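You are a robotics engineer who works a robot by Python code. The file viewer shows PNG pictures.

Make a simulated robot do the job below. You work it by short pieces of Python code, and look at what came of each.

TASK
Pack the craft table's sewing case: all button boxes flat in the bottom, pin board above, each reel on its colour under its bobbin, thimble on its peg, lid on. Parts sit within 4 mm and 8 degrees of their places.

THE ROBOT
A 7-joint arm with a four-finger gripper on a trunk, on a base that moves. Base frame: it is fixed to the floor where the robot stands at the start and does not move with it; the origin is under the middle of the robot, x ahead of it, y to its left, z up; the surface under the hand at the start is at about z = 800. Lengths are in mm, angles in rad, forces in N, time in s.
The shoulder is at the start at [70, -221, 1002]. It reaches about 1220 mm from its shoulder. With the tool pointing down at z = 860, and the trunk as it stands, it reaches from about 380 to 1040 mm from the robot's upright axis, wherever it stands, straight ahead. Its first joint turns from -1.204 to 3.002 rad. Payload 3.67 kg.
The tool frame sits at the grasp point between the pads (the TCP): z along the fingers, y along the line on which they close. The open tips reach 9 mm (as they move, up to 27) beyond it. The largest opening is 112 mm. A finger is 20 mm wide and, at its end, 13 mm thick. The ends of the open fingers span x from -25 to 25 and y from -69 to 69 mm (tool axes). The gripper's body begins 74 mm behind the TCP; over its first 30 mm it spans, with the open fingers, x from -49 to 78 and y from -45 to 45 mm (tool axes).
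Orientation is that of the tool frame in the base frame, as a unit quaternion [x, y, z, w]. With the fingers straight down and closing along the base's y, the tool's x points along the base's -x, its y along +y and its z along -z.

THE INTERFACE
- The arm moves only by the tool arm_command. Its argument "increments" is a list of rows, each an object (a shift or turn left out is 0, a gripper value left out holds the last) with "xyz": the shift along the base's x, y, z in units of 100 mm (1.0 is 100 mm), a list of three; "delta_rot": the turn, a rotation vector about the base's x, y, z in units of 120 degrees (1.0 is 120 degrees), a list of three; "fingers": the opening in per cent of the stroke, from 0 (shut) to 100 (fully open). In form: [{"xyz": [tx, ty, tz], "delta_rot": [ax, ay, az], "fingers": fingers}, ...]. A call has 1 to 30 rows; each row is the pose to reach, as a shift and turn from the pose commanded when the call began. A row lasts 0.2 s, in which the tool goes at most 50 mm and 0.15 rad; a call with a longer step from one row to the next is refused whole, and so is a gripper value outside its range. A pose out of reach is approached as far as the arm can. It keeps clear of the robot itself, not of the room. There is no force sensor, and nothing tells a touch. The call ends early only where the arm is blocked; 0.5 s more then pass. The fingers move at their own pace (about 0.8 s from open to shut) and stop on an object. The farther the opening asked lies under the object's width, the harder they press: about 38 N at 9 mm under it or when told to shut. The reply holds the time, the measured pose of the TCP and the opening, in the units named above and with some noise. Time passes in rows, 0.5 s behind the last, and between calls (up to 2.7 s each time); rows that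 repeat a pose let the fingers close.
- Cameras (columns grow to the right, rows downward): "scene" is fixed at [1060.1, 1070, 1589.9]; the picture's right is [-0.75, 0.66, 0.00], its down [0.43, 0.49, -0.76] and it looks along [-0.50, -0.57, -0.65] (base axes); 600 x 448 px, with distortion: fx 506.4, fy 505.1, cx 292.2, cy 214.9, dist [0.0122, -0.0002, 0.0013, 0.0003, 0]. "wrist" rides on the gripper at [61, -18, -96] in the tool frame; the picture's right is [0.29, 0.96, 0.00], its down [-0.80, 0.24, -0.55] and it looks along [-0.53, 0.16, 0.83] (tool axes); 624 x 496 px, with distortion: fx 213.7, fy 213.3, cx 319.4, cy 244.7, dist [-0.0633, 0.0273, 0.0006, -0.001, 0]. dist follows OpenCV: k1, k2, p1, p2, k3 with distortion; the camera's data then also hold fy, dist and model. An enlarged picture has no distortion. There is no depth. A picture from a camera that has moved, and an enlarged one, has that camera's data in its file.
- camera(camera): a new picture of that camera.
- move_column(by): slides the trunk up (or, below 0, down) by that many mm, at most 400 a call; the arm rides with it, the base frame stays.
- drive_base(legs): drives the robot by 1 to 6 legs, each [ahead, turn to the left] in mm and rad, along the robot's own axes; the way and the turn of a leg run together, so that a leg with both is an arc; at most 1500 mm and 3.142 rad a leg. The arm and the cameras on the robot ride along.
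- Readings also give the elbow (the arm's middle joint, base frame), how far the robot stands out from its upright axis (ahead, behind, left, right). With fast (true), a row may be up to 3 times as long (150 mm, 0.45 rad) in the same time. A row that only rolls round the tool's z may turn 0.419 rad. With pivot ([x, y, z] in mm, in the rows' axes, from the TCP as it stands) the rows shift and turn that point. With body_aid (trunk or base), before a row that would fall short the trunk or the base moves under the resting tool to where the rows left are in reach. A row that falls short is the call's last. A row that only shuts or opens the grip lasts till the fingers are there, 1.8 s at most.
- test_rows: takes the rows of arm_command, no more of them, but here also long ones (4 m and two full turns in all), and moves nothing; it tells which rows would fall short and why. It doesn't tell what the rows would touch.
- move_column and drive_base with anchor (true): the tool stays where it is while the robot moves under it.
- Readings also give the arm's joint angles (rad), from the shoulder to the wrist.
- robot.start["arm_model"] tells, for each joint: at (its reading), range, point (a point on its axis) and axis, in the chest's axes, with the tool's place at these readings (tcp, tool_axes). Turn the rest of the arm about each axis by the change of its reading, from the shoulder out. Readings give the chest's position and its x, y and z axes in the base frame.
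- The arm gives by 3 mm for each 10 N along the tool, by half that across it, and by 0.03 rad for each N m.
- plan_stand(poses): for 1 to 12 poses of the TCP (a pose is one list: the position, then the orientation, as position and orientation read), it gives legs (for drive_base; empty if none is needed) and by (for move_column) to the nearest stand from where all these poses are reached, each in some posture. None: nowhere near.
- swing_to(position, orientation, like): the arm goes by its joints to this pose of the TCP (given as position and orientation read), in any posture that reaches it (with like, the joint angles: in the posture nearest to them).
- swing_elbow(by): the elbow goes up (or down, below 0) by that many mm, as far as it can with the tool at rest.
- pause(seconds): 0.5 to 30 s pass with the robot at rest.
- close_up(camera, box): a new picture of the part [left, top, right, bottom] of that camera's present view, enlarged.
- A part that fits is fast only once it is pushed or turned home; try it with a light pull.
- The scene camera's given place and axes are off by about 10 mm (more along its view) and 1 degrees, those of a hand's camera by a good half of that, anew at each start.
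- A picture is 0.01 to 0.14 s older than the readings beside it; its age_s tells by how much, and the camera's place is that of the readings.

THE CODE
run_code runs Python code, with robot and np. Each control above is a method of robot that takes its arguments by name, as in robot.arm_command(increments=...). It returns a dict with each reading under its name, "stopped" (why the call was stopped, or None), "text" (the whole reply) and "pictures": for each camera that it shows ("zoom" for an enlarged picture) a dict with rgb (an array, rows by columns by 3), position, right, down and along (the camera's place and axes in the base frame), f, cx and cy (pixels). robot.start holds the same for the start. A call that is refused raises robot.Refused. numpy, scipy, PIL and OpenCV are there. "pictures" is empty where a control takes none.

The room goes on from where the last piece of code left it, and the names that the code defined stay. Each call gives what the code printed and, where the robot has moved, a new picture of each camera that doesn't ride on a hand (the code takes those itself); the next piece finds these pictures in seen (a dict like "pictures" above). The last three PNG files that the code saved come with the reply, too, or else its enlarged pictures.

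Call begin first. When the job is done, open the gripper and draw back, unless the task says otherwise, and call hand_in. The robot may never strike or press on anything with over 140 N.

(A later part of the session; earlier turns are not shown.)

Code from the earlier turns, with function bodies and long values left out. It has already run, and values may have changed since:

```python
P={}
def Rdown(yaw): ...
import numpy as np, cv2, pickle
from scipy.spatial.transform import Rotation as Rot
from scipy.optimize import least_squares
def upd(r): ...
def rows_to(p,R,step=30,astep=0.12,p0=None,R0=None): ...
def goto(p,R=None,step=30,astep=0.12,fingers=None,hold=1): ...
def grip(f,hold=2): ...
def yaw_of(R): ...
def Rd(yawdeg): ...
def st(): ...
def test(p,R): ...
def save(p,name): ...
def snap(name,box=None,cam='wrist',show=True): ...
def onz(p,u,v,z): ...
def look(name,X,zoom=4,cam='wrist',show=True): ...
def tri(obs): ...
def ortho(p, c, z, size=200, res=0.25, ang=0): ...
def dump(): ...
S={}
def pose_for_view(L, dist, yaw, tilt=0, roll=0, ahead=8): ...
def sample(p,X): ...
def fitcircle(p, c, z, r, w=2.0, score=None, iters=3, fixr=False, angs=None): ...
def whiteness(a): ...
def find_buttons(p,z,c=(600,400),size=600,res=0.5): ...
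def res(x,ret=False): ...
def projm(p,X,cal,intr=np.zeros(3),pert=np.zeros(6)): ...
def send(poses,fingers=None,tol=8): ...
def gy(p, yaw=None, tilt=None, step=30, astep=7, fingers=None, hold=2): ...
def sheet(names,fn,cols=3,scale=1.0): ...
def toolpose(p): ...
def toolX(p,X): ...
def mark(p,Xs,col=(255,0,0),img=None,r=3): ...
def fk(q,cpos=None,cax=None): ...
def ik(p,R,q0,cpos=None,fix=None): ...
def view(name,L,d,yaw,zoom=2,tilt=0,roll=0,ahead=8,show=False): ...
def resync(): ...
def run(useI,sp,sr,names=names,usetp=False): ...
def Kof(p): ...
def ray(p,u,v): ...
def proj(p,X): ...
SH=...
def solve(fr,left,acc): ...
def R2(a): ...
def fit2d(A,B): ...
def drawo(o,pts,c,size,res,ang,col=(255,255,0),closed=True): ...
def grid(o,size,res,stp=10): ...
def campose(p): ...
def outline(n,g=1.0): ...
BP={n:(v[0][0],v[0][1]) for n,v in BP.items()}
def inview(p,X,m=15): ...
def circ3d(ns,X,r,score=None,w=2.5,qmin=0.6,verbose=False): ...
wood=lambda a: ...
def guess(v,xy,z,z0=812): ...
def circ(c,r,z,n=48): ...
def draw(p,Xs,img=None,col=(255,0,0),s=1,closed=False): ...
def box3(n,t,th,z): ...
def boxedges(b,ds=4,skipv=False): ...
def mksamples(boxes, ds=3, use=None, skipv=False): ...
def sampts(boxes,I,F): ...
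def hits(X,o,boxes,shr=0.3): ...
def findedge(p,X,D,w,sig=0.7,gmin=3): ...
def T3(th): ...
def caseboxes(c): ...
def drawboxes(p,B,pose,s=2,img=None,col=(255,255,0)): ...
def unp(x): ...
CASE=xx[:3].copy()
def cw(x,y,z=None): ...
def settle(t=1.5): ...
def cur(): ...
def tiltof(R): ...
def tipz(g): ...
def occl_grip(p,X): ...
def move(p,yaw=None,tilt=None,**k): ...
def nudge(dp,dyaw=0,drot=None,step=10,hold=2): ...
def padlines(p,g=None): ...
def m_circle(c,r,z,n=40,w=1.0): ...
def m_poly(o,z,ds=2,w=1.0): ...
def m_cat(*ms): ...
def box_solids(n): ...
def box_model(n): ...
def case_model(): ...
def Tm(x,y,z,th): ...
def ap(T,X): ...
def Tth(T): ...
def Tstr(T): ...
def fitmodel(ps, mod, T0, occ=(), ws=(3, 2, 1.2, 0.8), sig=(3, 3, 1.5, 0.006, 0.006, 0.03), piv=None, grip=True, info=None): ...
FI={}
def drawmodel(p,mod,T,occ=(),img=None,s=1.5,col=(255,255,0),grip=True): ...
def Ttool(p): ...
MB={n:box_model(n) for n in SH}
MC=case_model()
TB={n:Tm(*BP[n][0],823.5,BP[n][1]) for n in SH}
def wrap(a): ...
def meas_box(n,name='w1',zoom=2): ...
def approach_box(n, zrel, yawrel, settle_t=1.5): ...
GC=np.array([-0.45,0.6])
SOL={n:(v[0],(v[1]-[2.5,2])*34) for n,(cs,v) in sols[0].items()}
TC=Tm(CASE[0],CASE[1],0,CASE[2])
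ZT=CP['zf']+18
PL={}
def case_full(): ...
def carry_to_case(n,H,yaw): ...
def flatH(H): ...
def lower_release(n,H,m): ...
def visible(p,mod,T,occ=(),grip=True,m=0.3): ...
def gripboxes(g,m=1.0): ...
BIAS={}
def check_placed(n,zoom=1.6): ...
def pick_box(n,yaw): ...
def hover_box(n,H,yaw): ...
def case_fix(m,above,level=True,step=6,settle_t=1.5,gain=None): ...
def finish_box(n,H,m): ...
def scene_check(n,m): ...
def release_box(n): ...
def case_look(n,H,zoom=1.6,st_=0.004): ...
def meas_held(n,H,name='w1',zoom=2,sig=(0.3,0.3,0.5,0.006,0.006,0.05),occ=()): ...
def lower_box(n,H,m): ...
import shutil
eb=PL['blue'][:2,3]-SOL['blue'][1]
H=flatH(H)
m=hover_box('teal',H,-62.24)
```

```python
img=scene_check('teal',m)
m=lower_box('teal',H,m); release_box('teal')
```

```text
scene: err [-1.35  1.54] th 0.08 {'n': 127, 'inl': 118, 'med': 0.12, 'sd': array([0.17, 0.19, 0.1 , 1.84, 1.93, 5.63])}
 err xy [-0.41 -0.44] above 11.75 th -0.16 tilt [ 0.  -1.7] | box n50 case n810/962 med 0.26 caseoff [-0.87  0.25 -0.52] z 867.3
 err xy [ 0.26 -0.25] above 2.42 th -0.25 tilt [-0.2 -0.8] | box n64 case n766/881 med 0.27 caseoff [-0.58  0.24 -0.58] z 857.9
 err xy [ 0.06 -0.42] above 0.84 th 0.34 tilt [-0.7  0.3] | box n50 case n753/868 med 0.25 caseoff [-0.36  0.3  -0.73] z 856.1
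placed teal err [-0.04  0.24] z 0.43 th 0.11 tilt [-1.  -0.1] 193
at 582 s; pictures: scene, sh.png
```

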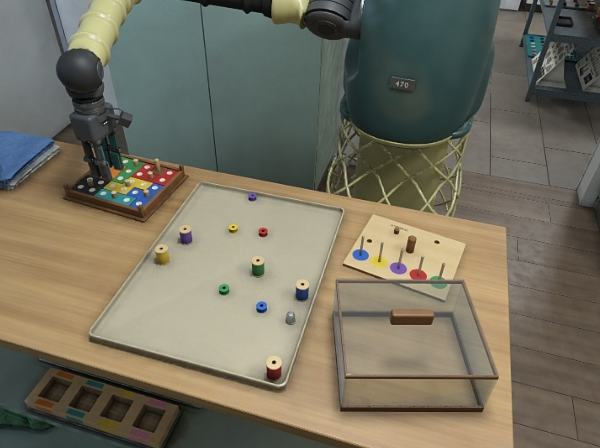

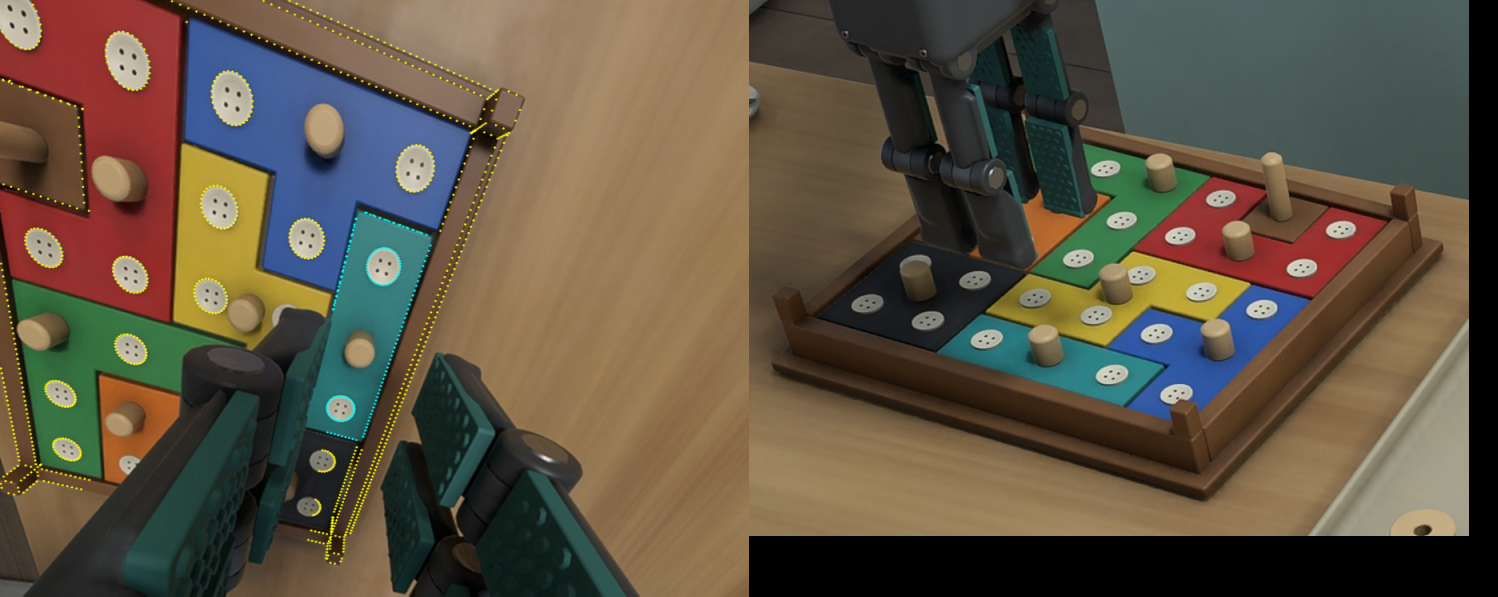

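```python
gy([*S['cp'][:2],980],fingers=100)
Lc=np.array([702,2,825.])
for i,(yaw,d,ah) in enumerate([(-80,260,20),(10,260,20),(100,260,20)]):
    view('f%d'%i,Lc,d,yaw,1.8,ahead=ah)
mc=case_full(); fs=[P['f%d'%i] for i in range(3)]
def setpert(p,Tfit,Tref):
    # move the camera instead of the object
    p.pop('pert',None); o,M=campose(p); A=Tref@np.linalg.inv(Tfit); p['pert']=np.r_[ap(A,o)-o,Rot.from_matrix(A[:3,:3]).as_rotvec()]
for p in fs:
    Tc=fitmodel(p,mc,TC,sig=(2,2,1.0,0.004,0.004,0.006),piv=Lc,ws=(3,2,1.2,0.8,0.6)); setpert(p,Tc,TC); print(FI)
for n in SH:
    Tb=fitmodel(fs,MB[n],TC@PL[n],occ=[(MC['B'],TC)]+[(MB[k]['B'],TC@PL[k]) for k in SH if k!=n],sig=(2,2,2,0.03,0.03,0.03),ws=(1.2,0.8,0.6)); rel=np.linalg.inv(TC)@Tb
    print(n,(rel[:2,3]-SOL[n][1]).round(2),'z %.2f th %.2f'%(rel[2,3]-ZT,wrap(Tth(rel)-SOL[n][0])),(rel[:2,2]*1000).round(1)); PL[n]=Tm(*rel[:2,3],ZT,Tth(rel))
for (i,j) in[(1,0),(5,2)]:
    a=circ3d(['f0','f1','f2'],cw((i-2.5)*34,(j-2)*34,859.6),4.9,None,w=1.2,qmin=0.3); print((i-2.5)*34,(j-2)*34,ap(np.linalg.inv(TC),a[0]),a[1:3])
save(grid(ortho(fs[1],CASE[:2],827,260,0.3,CASE[2]),260,0.3),'sh2.png')
gy([600,300,1030],30)
Lb=np.array([355,635,820.])
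for i,(yaw,d,ah) in enumerate([(10,280,18),(100,280,18),(170,280,18),(-70,280,18)]):
    view('h%d'%i,Lb,d,yaw,1.8,ahead=ah)
sheet(['h%d'%i for i in range(4)],'sh.png',2)
```

```text
f0 err [-0.66  0.   -0.83] [ 2.1  0.4 -2.2] [ 2.642  1.646  0.628  2.026 -1.574 -1.714  2.342] 1155.5
f1 err [-0.08 -1.6  -1.47] [-3.9  4.5 -0.4] [ 2.573  1.738  0.747  2.039 -1.62  -1.792  0.714] 1159.3
f2 err [ 0.96 -0.67  0.19] [-0.8 -2.2 -2.5] [ 2.532  1.686  0.761  1.951 -1.606 -1.744 -0.908] 1156.3
{'n': 1535, 'inl': 1431, 'med': 0.22, 'sd': array([0.03, 0.03, 0.06, 0.89, 1.06, 0.29])}
{'n': 1606, 'inl': 1457, 'med': 0.21, 'sd': array([0.03, 0.03, 0.06, 0.94, 0.91, 0.3 ])}
{'n': 1596, 'inl': 1573, 'med': 0.19, 'sd': array([0.03, 0.03, 0.06, 0.86, 1.  , 0.26])}
teal [0.05 0.2 ] z -0.25 th 0.07 [-2.8 -4.3]
black [-0.19 -0.93] z -0.18 th 0.08 [-8.  -2.9]
orange [ 0.51 -0.06] z 0.08 th -0.10 [-0.9  3.9]
green [-0.2   0.09] z -0.20 th -0.12 [-2.7 -0.2]
red [0.52 0.01] z -0.39 th 0.06 [-2.   1.8]
blue [-0.47  0.81] z -0.43 th 0.32 [-1.4  0.3]
yellow [-0.74 -0.12] z -0.13 th -0.19 [-4.6  1.9]
-51.0 -68 [-51.237 -67.978 860.069] (4.91491241408684, array([0.02, 0.04, 0.04]))
85.0 0 [ 84.819  -0.056 859.917] (5.0352344566038365, array([0.16, 0.2 , 0.08]))
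h0 err [-0.43 -1.03  0.02] [-2.  -1.   0.8] [ 2.244  0.197  1.026  2.07  -1.077 -0.983  1.885] 1157.7
h1 err [ 0.97  0.79 -0.94] [-4.8  0.2 -5.4] [ 2.058  0.332  1.185  2.058 -1.237 -1.189  0.36 ] 1158.1
h2 err [-0.11  0.06 -0.99] [ 2.1  0.  -4.4] [ 1.936  0.34   1.297  1.998 -1.311 -1.3   -0.86 ] 1160.2
h3 err [-1.02 -0.17 -1.41] [ 2.2  3.2 -1.5] [ 2.529 -0.096  0.726  2.    -0.534 -0.679  2.85 ] 1157.4
at 622 s; pictures: scene, sh2.png, sh.png
```

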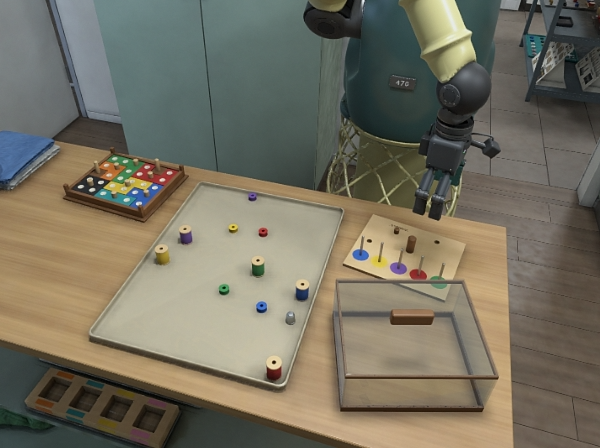

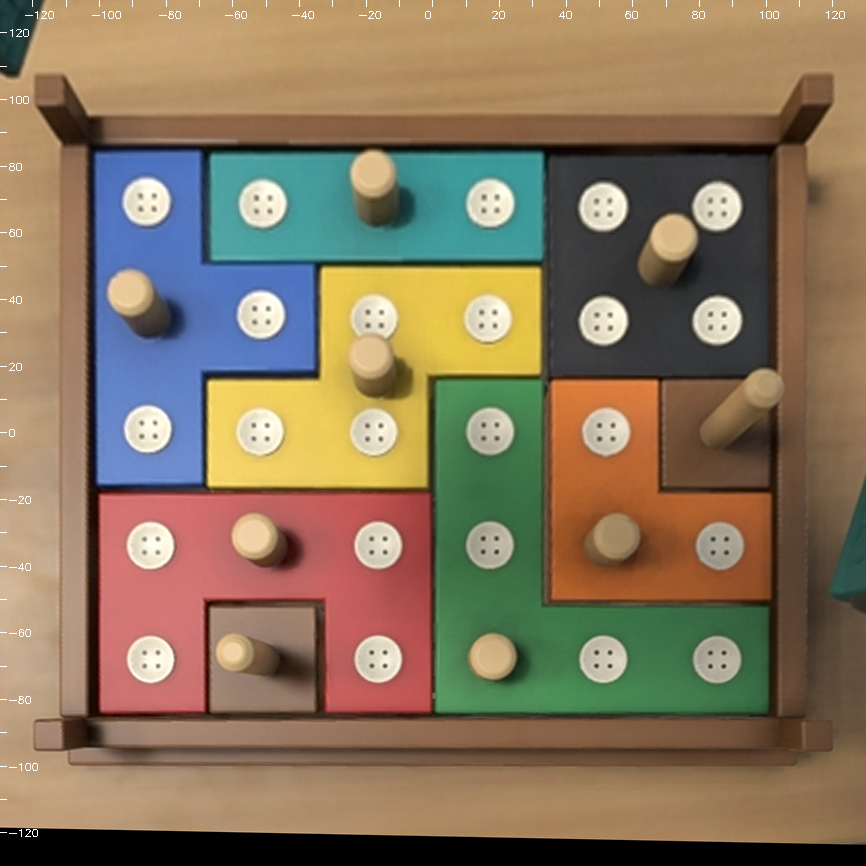

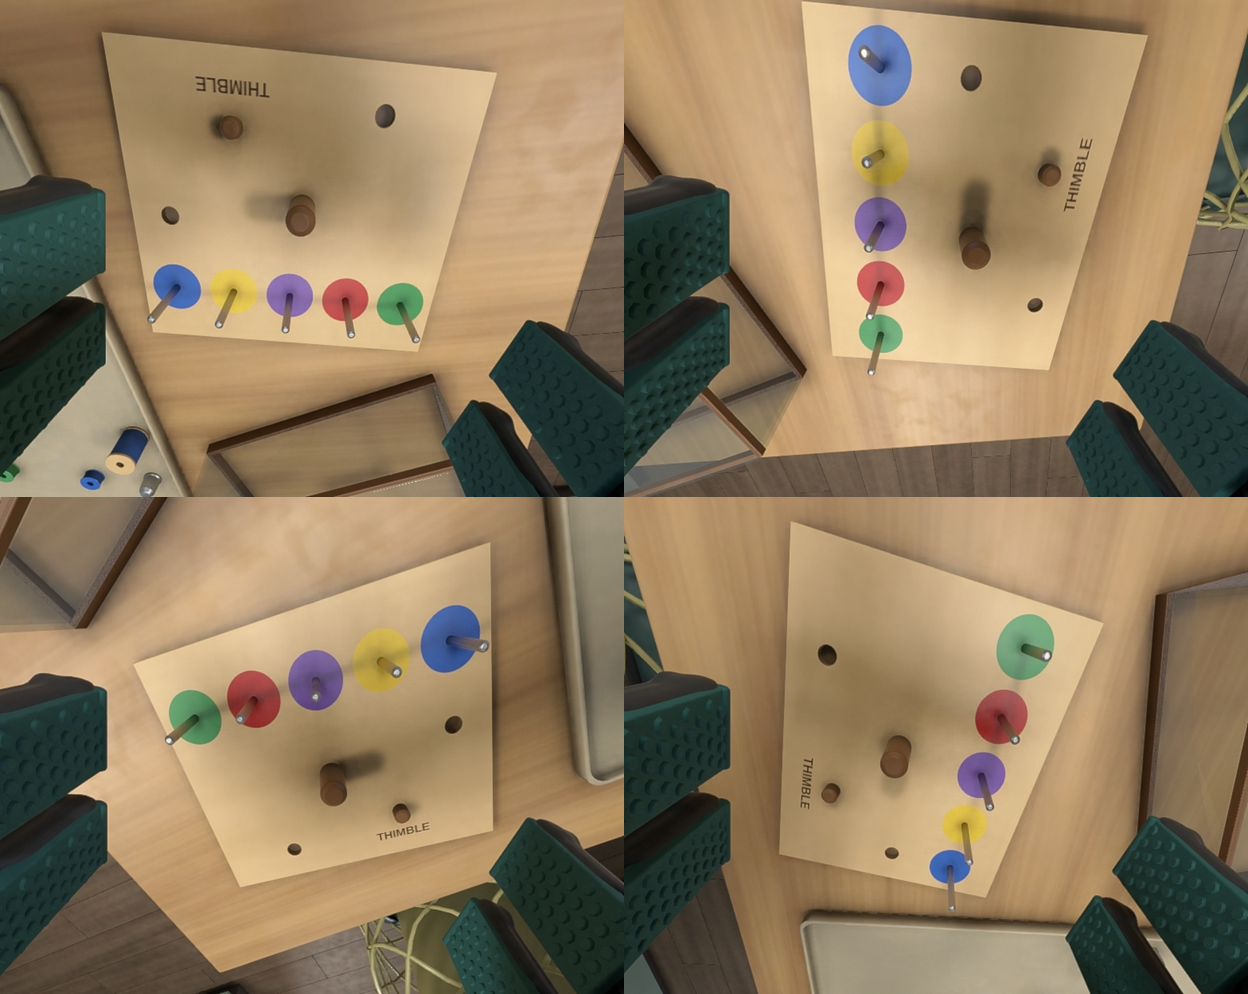

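```python
Hs=[P['h%d'%i] for i in range(4)]; off=[(0,0),(624,0),(0,497),(624,497)]
def t4(l): return tri([(Hs[i],u-off[i][0],v-off[i][1]) for i,(u,v) in enumerate(l) if u is not None])
F={'blue':[(177,287),(880,65),(450,639),(949,866)],'yellow':[(234,291),(880,153),(381,660),(964,824)],'purple':[(289,296),(880,224),(315,680),(981,775)],'red':[(345,300),(880,283),(253,699),(1001,717)],'green':[(400,304),(880,333),(195,717),(1025,647)],
'hole_r':[(170,215),(971,78),(453,724),(891,853)],'hole_l':[(385,116),(1035,305),(294,849),(827,655)],
'c_nr':[(102,33),(1147,36),(493,829),(779,854)],'c_nl':[(497,72),(1049,370),(240,886),(790,521)],'c_fl':[(418,351),(832,355),(134,664),(1103,623)],'c_fr':[(153,332),(802,2),(490,543),(986,898)],
'handle':[(300,222),(976,256),(333,793),(894,764)],'peg':[(231,128),(1050,175),(402,815),(830,794)],
'pblue':[(151,320),(864,52),(484,646),(952,908)],'pgreen':[(417,340),(871,372),(169,740),(1047,656)],'ppurple':[(286,330),(868,248),(316,697),(990,807)]}
FX={}
for k,l in F.items(): X,e=t4(l); FX[k]=X; print(k,X,np.round(e,1))
cs=np.array([FX[k] for k in['c_nl','c_fl','c_fr','c_nr']]); t,th,e=fit2d(np.array([[-111,-94],[-111,94],[111,94],[111,-94.]]),cs[:,:2]); print(t,th,e)
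TBd=Tm(*t,cs[:,2].mean(),th)
for k,X in FX.items(): print(k,ap(np.linalg.inv(TBd),X).round(1))
gy([450,500,1030],30); settle()
s=look('s_board',[355,635,825],5,cam='scene',show=False); sheet([s['rgb']],'sh.png',1,2)
```

```text
blue [428.837 557.22  806.801] [0.2 0.4 0.5 0.3]
yellow [412.515 597.405 806.896] [0.4 0.7 0.7 0.2]
purple [396.374 637.337 807.399] [0.5 0.6 0.4 0. ]
red [380.046 677.433 806.985] [0.4 0.4 0.3 0.4]
green [363.674 717.57  806.413] [0.6 0.5 0.3 0.3]
hole_r [379.844 539.033 807.988] [0.7 0.8 0.5 0.4]
hole_l [265.715 639.261 808.461] [0.7 0.7 0.4 0.5]
c_nr [303.561 480.528 808.403] [0.6 1.1 1.  0.4]
c_nl [219.528 684.43  807.865] [0.6 1.  0.9 0.6]
c_fl [392.312 754.871 807.64 ] [0.8 0.5 0.6 0.4]
c_fr [474.972 551.315 810.21 ] [0.8 0.8 0.6 1. ]
handle [335.013 618.105 845.553] [0.6 0.9 0.6 0.1]
peg [312.134 560.137 817.268] [0.5 0.5 0.6 0.5]
pblue [428.449 557.958 863.629] [0.4 0.6 0.6 0.4]
pgreen [363.457 717.029 863.669] [0.7 0.4 0.5 0.6]
ppurple [395.762 637.505 864.076] [0.6 0.5 0.7 0.3]
[347.593 617.786] -67.72556231645103 1.6807409365685544
blue [86.8 52.2 -1.7]
yellow [43.5 52.4 -1.6]
purple [ 0.4 52.6 -1.1]
red [-42.9  52.6  -1.5]
green [-86.2  52.7  -2.1]
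hole_r [85.1 -0.  -0.5]
hole_l [-50.9 -67.6  -0.1]
c_nr [110.3 -92.8  -0.1]
c_nl [-110.2  -93.2   -0.7]
c_fl [-109.9   93.3   -0.9]
c_fr [109.8  92.7   1.7]
handle [ -5.1 -11.5  37. ]
peg [ 39.9 -54.7   8.7]
pblue [86.  52.1 55.1]
pgreen [-85.8  52.3  55.1]
ppurple [ 0.  52.  55.5]
at 627 s; pictures: scene, sh.png
```

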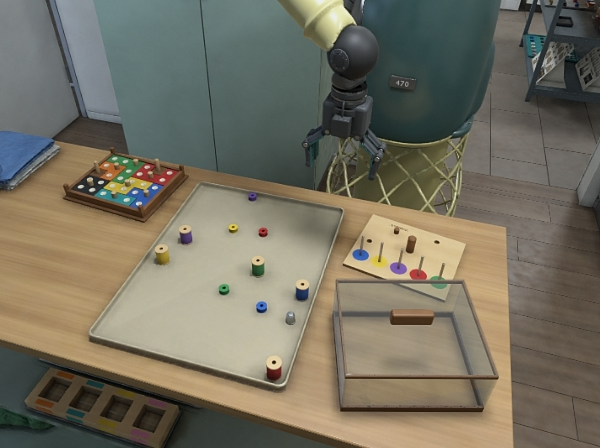

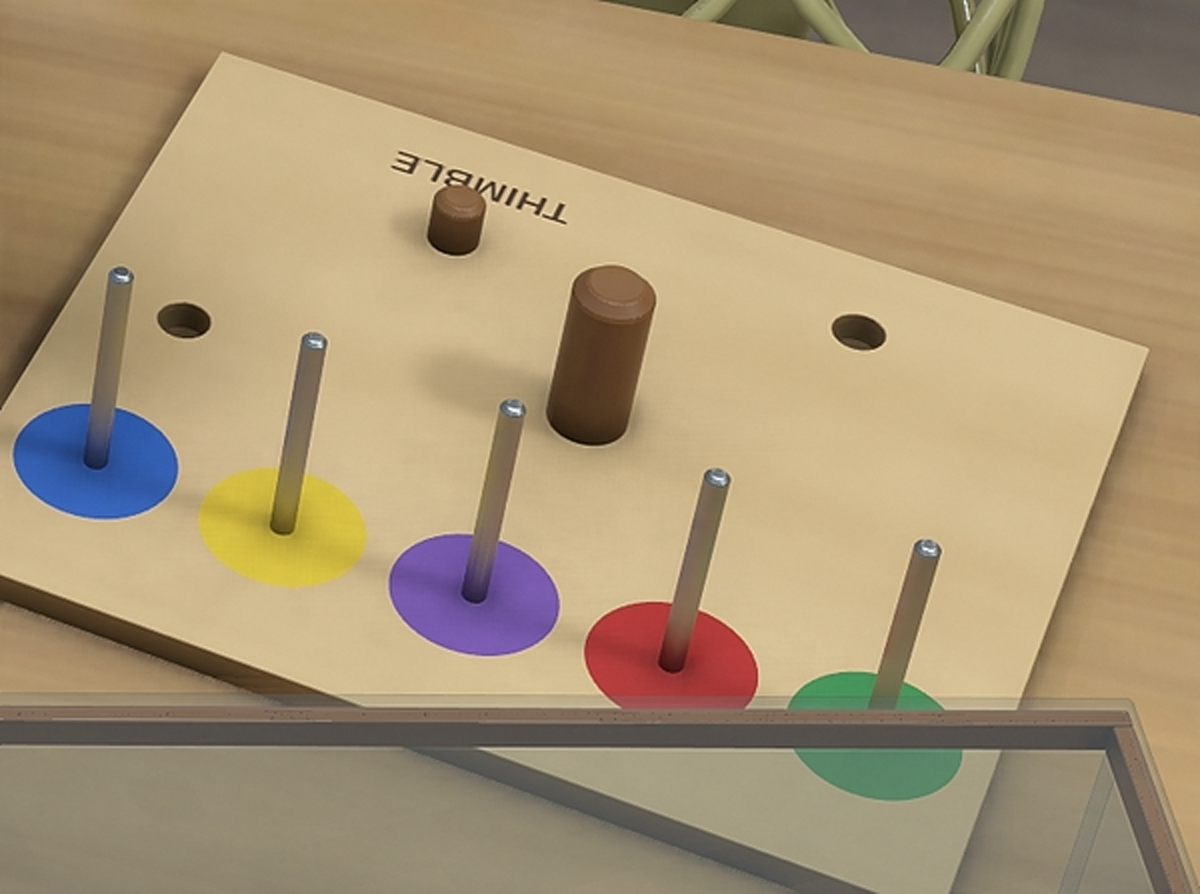

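```python
PINX={'blue':86,'yellow':43,'purple':0,'red':-43,'green':-86}; PINY=52
BD=dict(rd=17,rh=6,hx=-5,hy=-12,hr=9,hz=39,px=40,py=-55,pr=6,pz=11,rp=2.4,zp=56,a=110,b=93,t=7)
def board_model(c=None,skip=()):
    c=BD if c is None else c
    o=np.array([[-1,-1],[1,-1],[1,1],[-1,1.]])*[c['a'],c['b']]
    ms=[m_poly(o,0,3,0.7)]+[m_circle((x,PINY),c['rd'],0.1,60) for k,x in PINX.items() if k not in skip]+[m_circle(h,c['rh'],0,36) for h in[(85,0),(-51,-68)]]
    B=[[-c['a'],-c['b'],-c['t'],c['a'],c['b'],-0.0]]
    B+=[[x-3.2,PINY-3.2,0,x+3.2,PINY+3.2,c['zp']+1] for x in PINX.values()]
    B+=[[c['hx']-c['hr']-1,c['hy']-c['hr']-1,0,c['hx']+c['hr']+1,c['hy']+c['hr']+1,c['hz']+1],[c['px']-7,c['py']-7,0,c['px']+7,c['py']+7,c['pz']+1]]
    return dict(m=m_cat(*ms),B=B)
MBd=board_model(); TBd[2,3]=807.5
for p in Hs:
    p.pop('pert',None); T=fitmodel(p,MBd,TBd,sig=(2,2,1.5,0.004,0.004,0.01),ws=(3,2,1.2,0.8,0.6)); print(Tstr(T),FI); setpert(p,T,TBd)
hn=['h%d'%i for i in range(4)]; Ti=np.linalg.inv(TBd)
for k,x in PINX.items():
    a=circ3d(hn,ap(TBd,[x,PINY,0]),17,None,w=1.5,qmin=0.5); print(k,ap(Ti,a[0]),round(a[1],2),a[2])
for h in[(85,0),(-51,-68)]:
    a=circ3d(hn,ap(TBd,[*h,0]),6,None,w=1.2,qmin=0.5); print(h,ap(Ti,a[0]),round(a[1],2),a[2])
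def cylfit(ps,T,x,y,r,z0,z1,w=1.5,occ=None,its=3,tiltfree=False,verbose=False):
    # silhouette fit of an upright cylinder, in frame T
    v=np.array([x,y,r],float); Ti=np.linalg.inv(T)
    def pts(v,p):
        o=ap(Ti,campose(p)[0]); d=o[:2]-v[:2]; L=np.linalg.norm(d); a0=np.arctan2(d[1],d[0]); da=np.arccos(min(0.99,v[2]/L)); zs=np.linspace(z0,z1,14)
        return np.concatenate([np.c_[np.tile(v[:2]+v[2]*np.array([np.cos(a0+s*da),np.sin(a0+s*da)]),(14,1)),zs] for s in(-1,1)])
    for it in range(its):
        data=[]
        for p in ps:
            X=ap(T,pts(v,p)); sc=p['f']/np.linalg.norm(X.mean(0)-campose(p)[0]); uv,nr,g,ok=findedge(p,X,np.tile(T[:3,2],(len(X),1)),max(1.5,w*sc*0.7**it))
            if p['cam']=='wrist': ok&=~occl_grip(p,X)
            data.append((p,uv,nr,ok))
        g=least_squares(lambda u:np.r_[np.concatenate([(((proj(p,ap(T,pts(u,p)))-uv)*nr).sum(1))[ok] for p,uv,nr,ok in data]),(u-v)*0.05],v,loss='cauchy',f_scale=0.4); v=g.x
    return v,len(g.fun),np.median(np.abs(g.fun)).round(2)
s=P['s_board']; T=fitmodel(s,MBd,TBd,sig=(2,2,1.5,0.001,0.001,0.003)); print(Tstr(T),FI); setpert(s,T,TBd)
print('handle',cylfit(Hs+[s],TBd,-5,-12,9,4,34)); print('peg',cylfit(Hs+[s],TBd,40,-55,6,1,8))
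for k,x in PINX.items(): print(k,cylfit(Hs+[s],TBd,x,PINY,2.4,10,50,w=1.0))
Ls=[ap(TBd,circ((-5,-12),9,38)),ap(TBd,circ((-5,-12),7,40)),ap(TBd,circ((40,-55),6,10)),ap(TBd,circ((40,-55),4,12)),ap(TBd,[[110,93,-7],[-110,93,-7]]),ap(TBd,[[110,93,0],[-110,93,0]])]+[ap(TBd,circ((x,PINY),2.4,55)) for x in PINX.values()]+[ap(TBd,circ((85,0),6,-7))]
save(draw(s,Ls,s=2),'sh.png')
```

```text
xyz [347.07 617.01 809.11] th -67.81 tilt(mrad) [-1.3 -0.3] {'n': 593, 'inl': 349, 'med': 0.45, 'sd': array([0.07, 0.09, 0.15, 2.07, 2.38, 0.72])}
xyz [347.87 617.81 808.73] th -67.96 tilt(mrad) [ 2.2 -2.9] {'n': 500, 'inl': 399, 'med': 0.27, 'sd': array([0.08, 0.07, 0.16, 2.11, 2.38, 0.74])}
xyz [348.83 617.32 809.23] th -68.04 tilt(mrad) [ 3.8 -3.5] {'n': 483, 'inl': 391, 'med': 0.23, 'sd': array([0.07, 0.09, 0.17, 2.25, 2.05, 0.81])}
xyz [347.81 617.92 808.57] th -67.64 tilt(mrad) [-4.   3.4] {'n': 544, 'inl': 423, 'med': 0.39, 'sd': array([0.09, 0.07, 0.17, 2.1 , 2.49, 0.79])}
blue [85.183 51.792  0.974] 17.74 [0.22 0.39 0.17 0.3 ]
yellow [42.409 51.743  1.201] 17.74 [0.25 0.24 0.24 0.2 ]
purple [-0.285 51.661  1.535] 17.73 [0.3  0.11 0.31 0.25]
red [-42.889  51.604   1.686] 17.7 [0.34 0.04 0.28 0.32]
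green [-85.478  51.581   1.667] 17.69 [0.32 0.12 0.24 0.45]
(85, 0) [84.231  0.099  0.45 ] 5.87 [0.12 0.25 0.11 0.16]
(-51, -68) [-50.782 -67.58    0.394] 5.86 [0.08 0.08 0.08 0.12]
xyz [350.38 619.26 811.13] th -67.67 tilt(mrad) [1.4 0.7] {'n': 419, 'inl': 360, 'med': 0.21, 'sd': array([0.34, 0.2 , 0.37, 0.74, 0.65, 0.78])}
handle (array([ -5.052, -11.689,   8.819]), 142, np.float64(0.15))
peg (array([ 39.664, -54.595,   5.923]), 143, np.float64(0.11))
blue (array([85.624, 51.683,  2.616]), 116, np.float64(0.22))
yellow (array([42.487, 51.438,  2.598]), 142, np.float64(0.15))
purple (array([-0.038, 51.65 ,  2.601]), 138, np.float64(0.18))
red (array([-42.778,  51.605,   2.604]), 143, np.float64(0.14))
green (array([-85.479,  51.498,   2.592]), 143, np.float64(0.1))
at 627 s; pictures: sh.png
```

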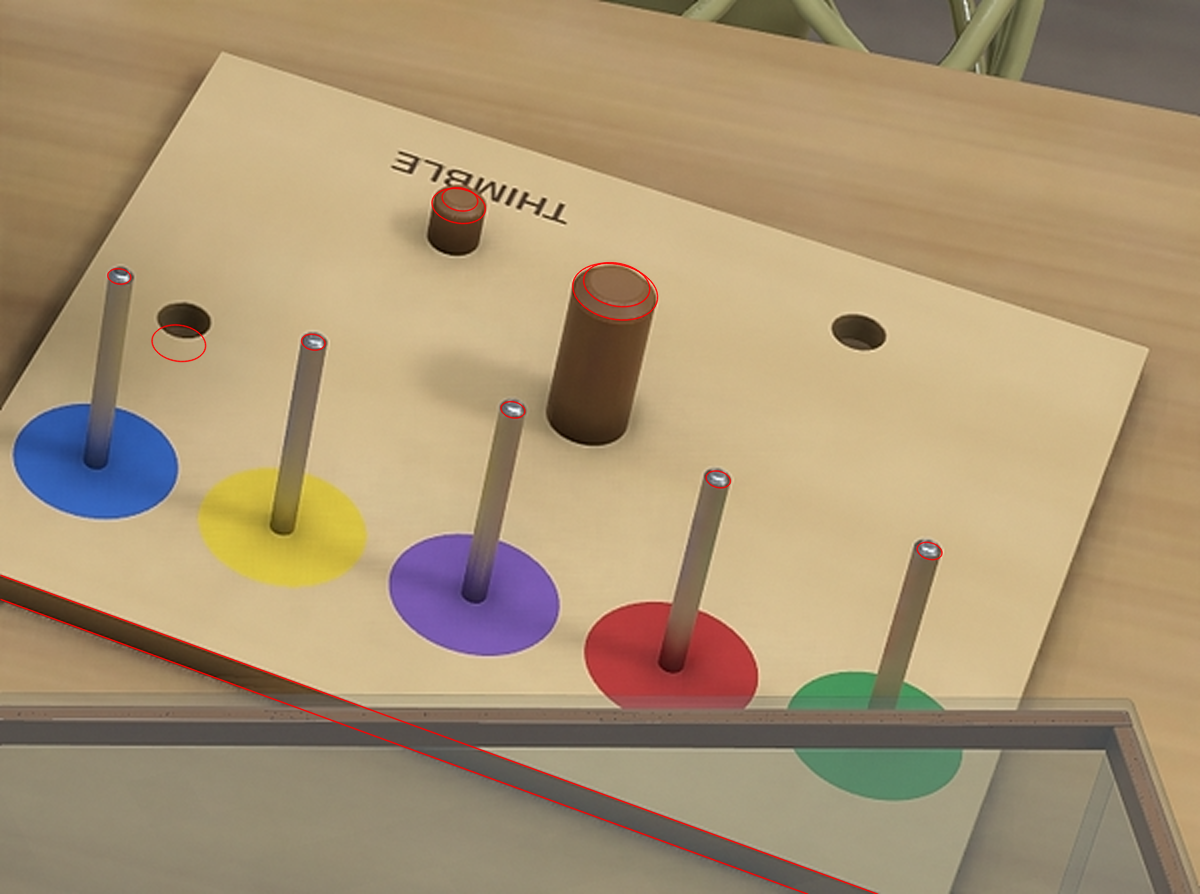

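```python
BD.update(a=111,b=94,rd=17.9,rp=2.5,t=7); MBd=board_model(); TBd=Tm(347.8,617.5,807.5,-67.85); Ti=np.linalg.inv(TBd)
for p in Hs+[s]:
    p.pop('pert',None); T=fitmodel(p,MBd,TBd,sig=(2,2,1.5,0.004,0.004,0.01),ws=(3,2,1.2,0.8,0.6)); print(Tstr(T),FI); setpert(p,T,TBd)
for k,x in PINX.items():
    a=circ3d(hn,ap(TBd,[x,PINY,0]),17.9,None,w=1.5,qmin=0.5); print(k,ap(Ti,a[0]),round(a[1],2),a[2])
for h in[(85,0),(-51,-68)]:
    a=circ3d(hn,ap(TBd,[*h,0]),6,None,w=1.2,qmin=0.5); print(h,ap(Ti,a[0]),round(a[1],2),a[2])
print('handle',cylfit(Hs+[s],TBd,-5,-12,9,4,34)); print('peg',cylfit(Hs+[s],TBd,40,-55,6,1,8))
for k,x in PINX.items(): print(k,cylfit(Hs+[s],TBd,x,PINY,2.5,5,25,w=1.0),cylfit(Hs+[s],TBd,x,PINY,2.5,30,52,w=1.0))
Ls=[ap(TBd,circ((-5,-12),9,38)),ap(TBd,circ((-5,-12),7,40)),ap(TBd,circ((40,-55),6,10)),ap(TBd,circ((40,-55),4,12)),ap(TBd,[[111,94,-7],[-111,94,-7]]),ap(TBd,[[111,94,0],[-111,94,0]])]+[ap(TBd,circ((x,PINY),2.5,55)) for x in PINX.values()]+[ap(TBd,circ((85,0),6,-7))]
s2=look('s2',ap(TBd,[70,52,25]),6,cam='scene',show=False); s2['pert']=s['pert']
save(draw(s2,Ls,s=2),'sh.png')
```

```text
xyz [347.71 617.3  807.12] th -67.79 tilt(mrad) [-1.3  1.1] {'n': 610, 'inl': 598, 'med': 0.17, 'sd': array([0.06, 0.07, 0.14, 1.88, 2.3 , 0.67])}
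xyz [347.6  618.61 807.03] th -67.80 tilt(mrad) [-0.6 -0.4] {'n': 607, 'inl': 593, 'med': 0.21, 'sd': array([0.05, 0.06, 0.15, 1.91, 2.13, 0.62])}
xyz [347.98 617.51 807.44] th -67.85 tilt(mrad) [-2.9 -0.7] {'n': 621, 'inl': 549, 'med': 0.18, 'sd': array([0.05, 0.06, 0.15, 1.94, 1.82, 0.67])}
xyz [348.49 617.19 806.7 ] th -67.75 tilt(mrad) [-0.6  1.7] {'n': 601, 'inl': 578, 'med': 0.17, 'sd': array([0.07, 0.06, 0.15, 1.94, 2.24, 0.69])}
xyz [346.17 616.66 806.81] th -67.75 tilt(mrad) [-1.6 -2.5] {'n': 561, 'inl': 555, 'med': 0.17, 'sd': array([0.34, 0.22, 0.37, 0.92, 0.76, 0.76])}
blue [86.246 52.061  0.231] 17.9 [0.05 0.07 0.03 0.04]
yellow [43.149 52.089  0.154] 17.93 [0.02 0.02 0.01 0.01]
purple [-0.008 52.095  0.252] 17.94 [0.02 0.01 0.02 0.01]
red [-43.163  52.101   0.222] 17.92 [0.04 0.02 0.04 0.03]
green [-86.347  52.115   0.201] 17.94 [0.08 0.05 0.05 0.06]
(85, 0) [85.212 -0.114 -0.248] 5.92 [0.04 0.03 0.01 0.04]
(-51, -68) [-51.216 -68.4    -0.199] 5.91 [0.02 0.03 0.05 0.05]
handle (array([ -4.997, -12.159,   8.886]), 142, np.float64(0.1))
peg (array([ 40.127, -55.299,   5.972]), 143, np.float64(0.1))
blue (array([86.152, 52.047,  2.668]), 141, np.float64(0.14)) (array([86.134, 52.098,  2.628]), 143, np.float64(0.13))
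yellow (array([43.08 , 52.004,  2.69 ]), 143, np.float64(0.07)) (array([43.114, 52.044,  2.615]), 143, np.float64(0.09))
purple (array([-0.   , 52.041,  2.655]), 143, np.float64(0.09)) (array([-0.009, 52.052,  2.603]), 140, np.float64(0.1))
red (array([-43.115,  52.025,   2.673]), 143, np.float64(0.08)) (array([-43.131,  52.113,   2.64 ]), 141, np.float64(0.1))
green (array([-86.249,  52.082,   2.637]), 140, np.float64(0.08)) (array([-86.249,  52.127,   2.626]), 143, np.float64(0.08))
at 627 s; pictures: sh.png
```

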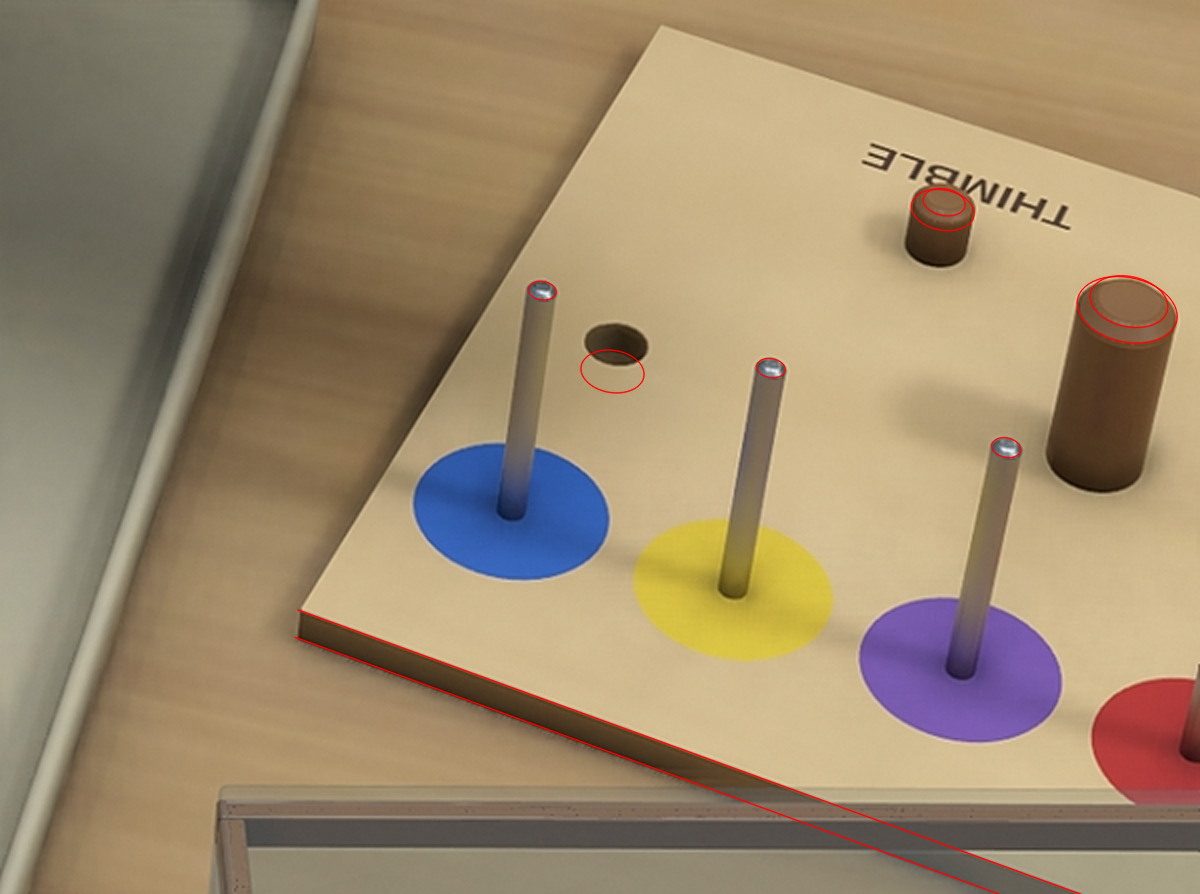

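```python
BD.update(a=110.75,b=93.75,rd=17.88,rh=5.9,t=6.5,hy=-12.1); MBd=board_model()
def meas_board(T0,sig=(2,2,1.5,0.004,0.004,0.01),occ=(),ws=(3,2,1.2,0.8,0.6),mod=None):
    f0=snap('wf',show=False); p=look('w1',toolX(f0,[10,0,45]),1.5,show=False)
    T=fitmodel([p,f0],MBd if mod is None else mod,T0,sig=sig,ws=ws,occ=occ); return p,T
HB=np.array([BD['hx'],BD['hy'],0])
def approach_board(zrel):
    p,T=meas_board(TBd); t,R=toolpose(p); Rw=Rd(Tth(T)+90); want=ap(T,HB)-Rw.apply([*GC,zrel]); dp=want-t; dr=(Rw*R.inv()).as_rotvec()
    print(' handle in tool',ap(np.linalg.inv(Ttool(p))@T,HB).round(2),FI['inl'],'dp',dp.round(2),(dr*1000).round(1)); nudge(dp,drot=dr,step=8); settle(1.5)
hp=ap(TBd,HB); gy([*hp[:2],980],22.15,fingers=34); gy([*hp[:2],900],22.15,step=15); settle(2)
approach_board(75); approach_board(37)
p,T=meas_board(TBd); H=np.linalg.inv(Ttool(p))@T; print(ap(H,HB),Tstr(H)); st()
s=look('s1',hp+[0,0,30],5,cam='scene',show=False)
sheet([drawmodel(P['wf'],MBd,T),cv2.resize(s['rgb'],None,fx=1.5,fy=1.5)],'sh.png',2)
```

```text
handle in tool [-0.29  0.42 91.01] 599 dp [  0.1   -0.22 -16.01] [-0.1  2.1  0. ]
 handle in tool [-0.96  0.77 74.83] 593 dp [  0.51   0.22 -37.83] [ 1.8  1.4 -0.1]
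[-0.21   1.144 36.492] xyz [-12.31  -3.86  36.49] th -89.98 tilt(mrad) [ 0.1 -0.3]
p [334.9 616.6 843.6] cmd [335.3 617.6 846.2] yaw 22.15 z [ 0.002 -0.002 -1.   ] gap 38.5 q [ 2.213 -0.024  0.745  2.073 -1.154 -0.623  1.733] elb [455.3, 349.1, 1447.7]
at 639 s; pictures: scene, sh.png
```

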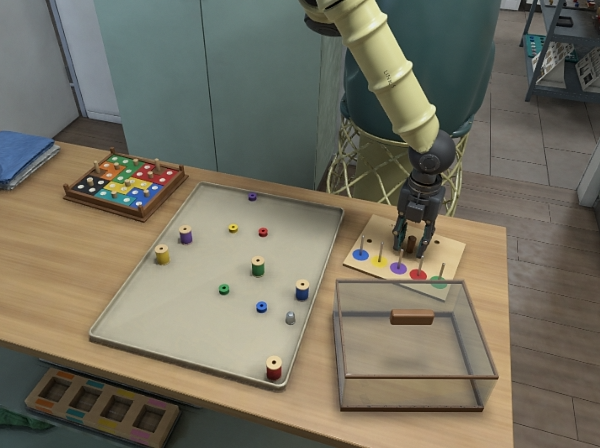

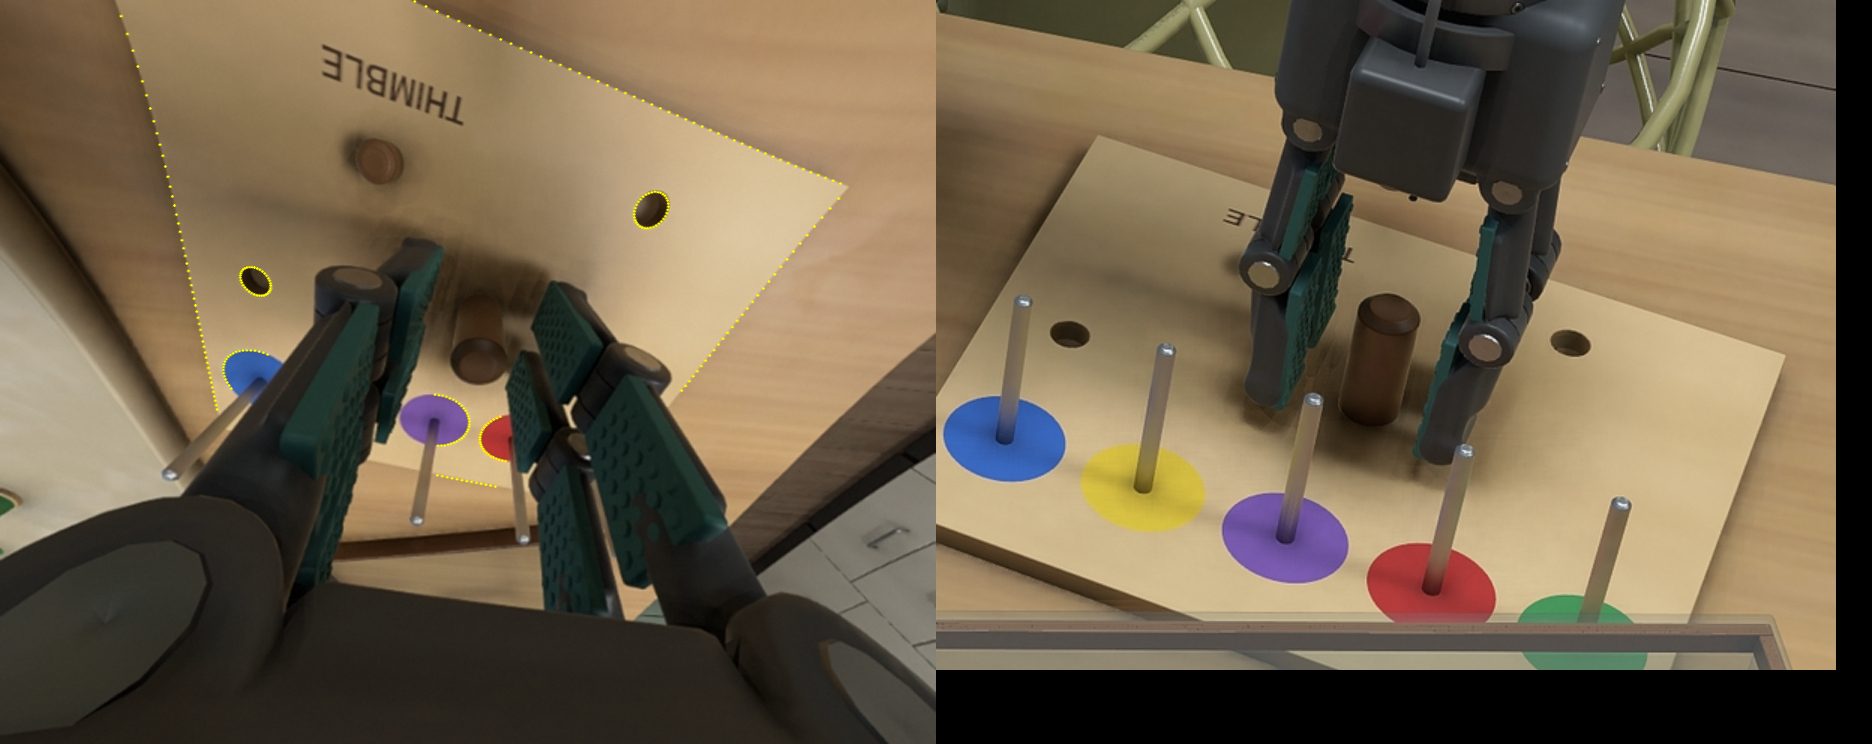

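```python
for f in(20,12,6,0): grip(f,3); print(S['gap'])
settle(0.5); p,T=meas_board(TBd); H=np.linalg.inv(Ttool(p))@T; print(ap(H,HB),Tstr(H))
nudge([0,0,25],step=5); settle(1.5)
def held_board(H,sig=(1,1,1,0.03,0.03,0.03)):
    p,T=meas_board(Ttool(snap('tmp',show=False))@H,sig=sig,ws=(2,1.2,0.8,0.6)); return p,T,np.linalg.inv(Ttool(p))@T
p,T,H=held_board(H); print(ap(H,HB),Tstr(H),FI,S['gap']); print(Tstr(T))
s=look('s1',hp+[0,0,40],4,cam='scene',show=False)
sheet([drawmodel(P['wf'],MBd,T),cv2.resize(s['rgb'],None,fx=1.5,fy=1.5)],'sh.png',2,0.8)
```

```text
22.1
14.5
14.5
14.5
[-0.403  0.625 37.171] xyz [-12.5   -4.38  37.12] th -89.98 tilt(mrad) [2.6 2.9]
[-0.418  0.66  37.153] xyz [-12.51  -4.35  37.11] th -89.96 tilt(mrad) [2.6 2.9] {'n': 448, 'inl': 433, 'med': 0.17, 'sd': array([0.07, 0.07, 0.07, 1.41, 1.41, 0.5 ])} 14.5
xyz [348.82 618.24 832.75] th -67.76 tilt(mrad) [-1.2  2.1]
at 647 s; pictures: scene, sh.png
```

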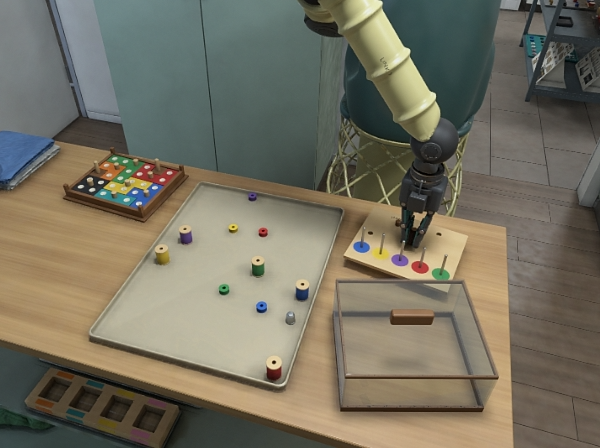

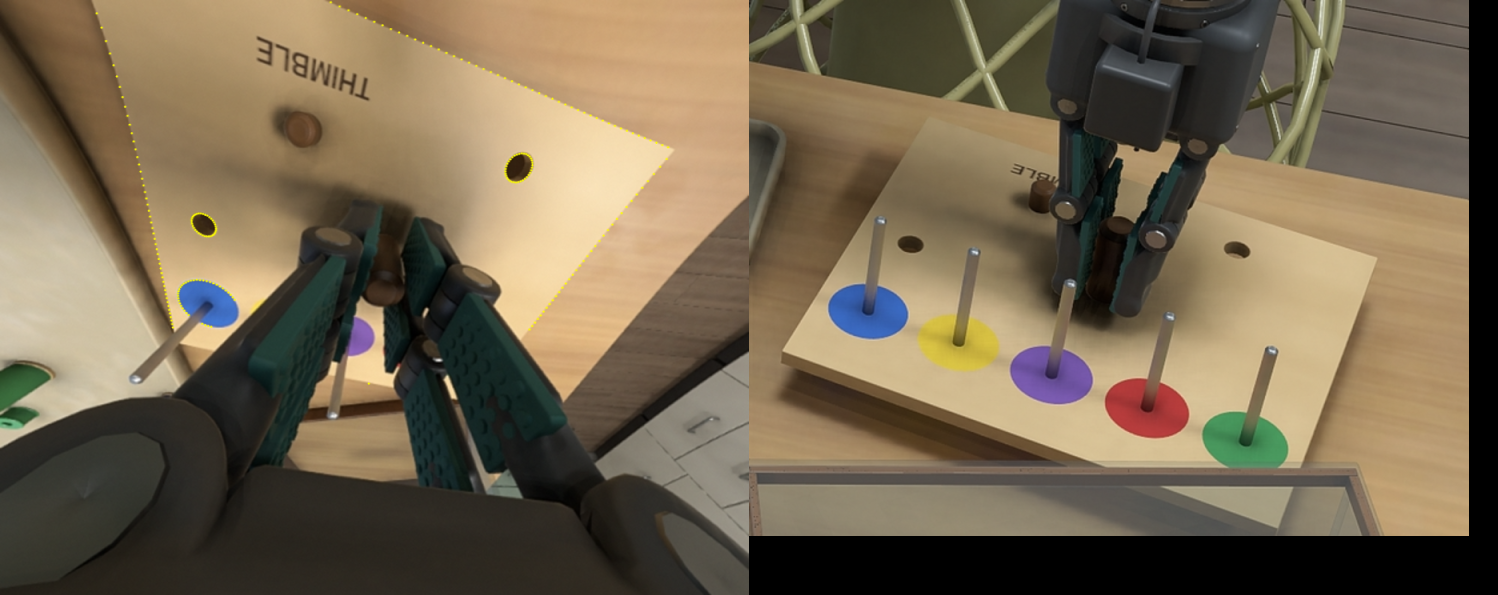

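```python
sc0=look('sc0',cw(0,0,845),4,cam='scene',show=False); sc0['pert']=P['s_case']['pert'].copy()
mc=case_full()
for k in range(2):
    Tc=fitmodel(sc0,mc,TC,sig=(2,2,2,0.003,0.003,0.003),piv=cw(0,0,830),ws=(1.5,1,0.7)); print(Tstr(Tc),FI)
    o,M=campose(sc0); A=TC@np.linalg.inv(Tc); q=dict(sc0); q.pop('pert'); o0,M0=campose(q)
    sc0['pert']=np.r_[ap(A,o)-o0,Rot.from_matrix(A[:3,:3]@M@M0.T).as_rotvec()]
SPERT=sc0['pert'].copy(); print(SPERT)
for (i,j) in[(1,0),(5,2)]: print(cylfit([sc0],TC,(i-2.5)*34,(j-2)*34,5,832,856,w=1.0))
gy([*S['cp'][:2],975],step=15)
tgt=cw(*HB[:2]); gy([*tgt,975],27.76,step=20); gy([*tgt,925],27.76,step=10); settle(2.5)
p,T,H=held_board(H); print(ap(H,HB),Tstr(H),FI,S['gap']); print('by arm',Tstr(np.linalg.inv(TC)@T))
def scene_board(T0,sz=0.3):
    s=look('s1',cw(0,0,850),4,cam='scene',show=False); s['pert']=SPERT
    gb=[(gripboxes(S['gap']),Ttool(P['wf']),2.5)]
    T=fitmodel(s,MBd,T0,occ=gb,sig=(2,2,sz,0.002,0.002,0.01),ws=(2.5,1.5,1,0.7)); print('by scene',Tstr(np.linalg.inv(TC)@T),FI)
    return s,T,drawmodel(s,MBd,T,occ=gb)
s,Ts,img=scene_board(T,0.05)
sheet([drawmodel(P['wf'],MBd,T),img],'sh.png',2)
```

```text
xyz [703.19   2.33  -0.07] th -62.22 tilt(mrad) [-0.7 -0.3] {'n': 1741, 'inl': 1707, 'med': 0.13, 'sd': array([0.13, 0.38, 0.28, 0.5 , 0.43, 0.44])}
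xyz [702.6    2.26   0.  ] th -62.23 tilt(mrad) [-0.  0.] {'n': 1741, 'inl': 1708, 'med': 0.13, 'sd': array([0.13, 0.38, 0.28, 0.5 , 0.43, 0.44])}
[ 1.438  0.327  2.538  0.    -0.001 -0.001]
(array([-51.034, -68.027,   5.061]), 30, np.float64(0.1))
(array([84.962, -0.039,  5.   ]), 30, np.float64(0.06))
[-0.367  0.726 37.13 ] xyz [-12.46  -4.29  37.2 ] th -89.95 tilt(mrad) [-5.3 -0.3] {'n': 444, 'inl': 430, 'med': 0.18, 'sd': array([0.07, 0.07, 0.07, 1.63, 1.44, 0.51])} 14.5
by arm xyz [  0.33  -0.4  886.06] th -0.22 tilt(mrad) [0.2 6.1]
by scene xyz [  1.89  -2.19 886.07] th -0.15 tilt(mrad) [1. 6.] {'n': 564, 'inl': 564, 'med': 0.17, 'sd': array([0.06, 0.11, 0.05, 0.7 , 0.82, 0.94])}
at 664 s; pictures: scene, sh.png
```

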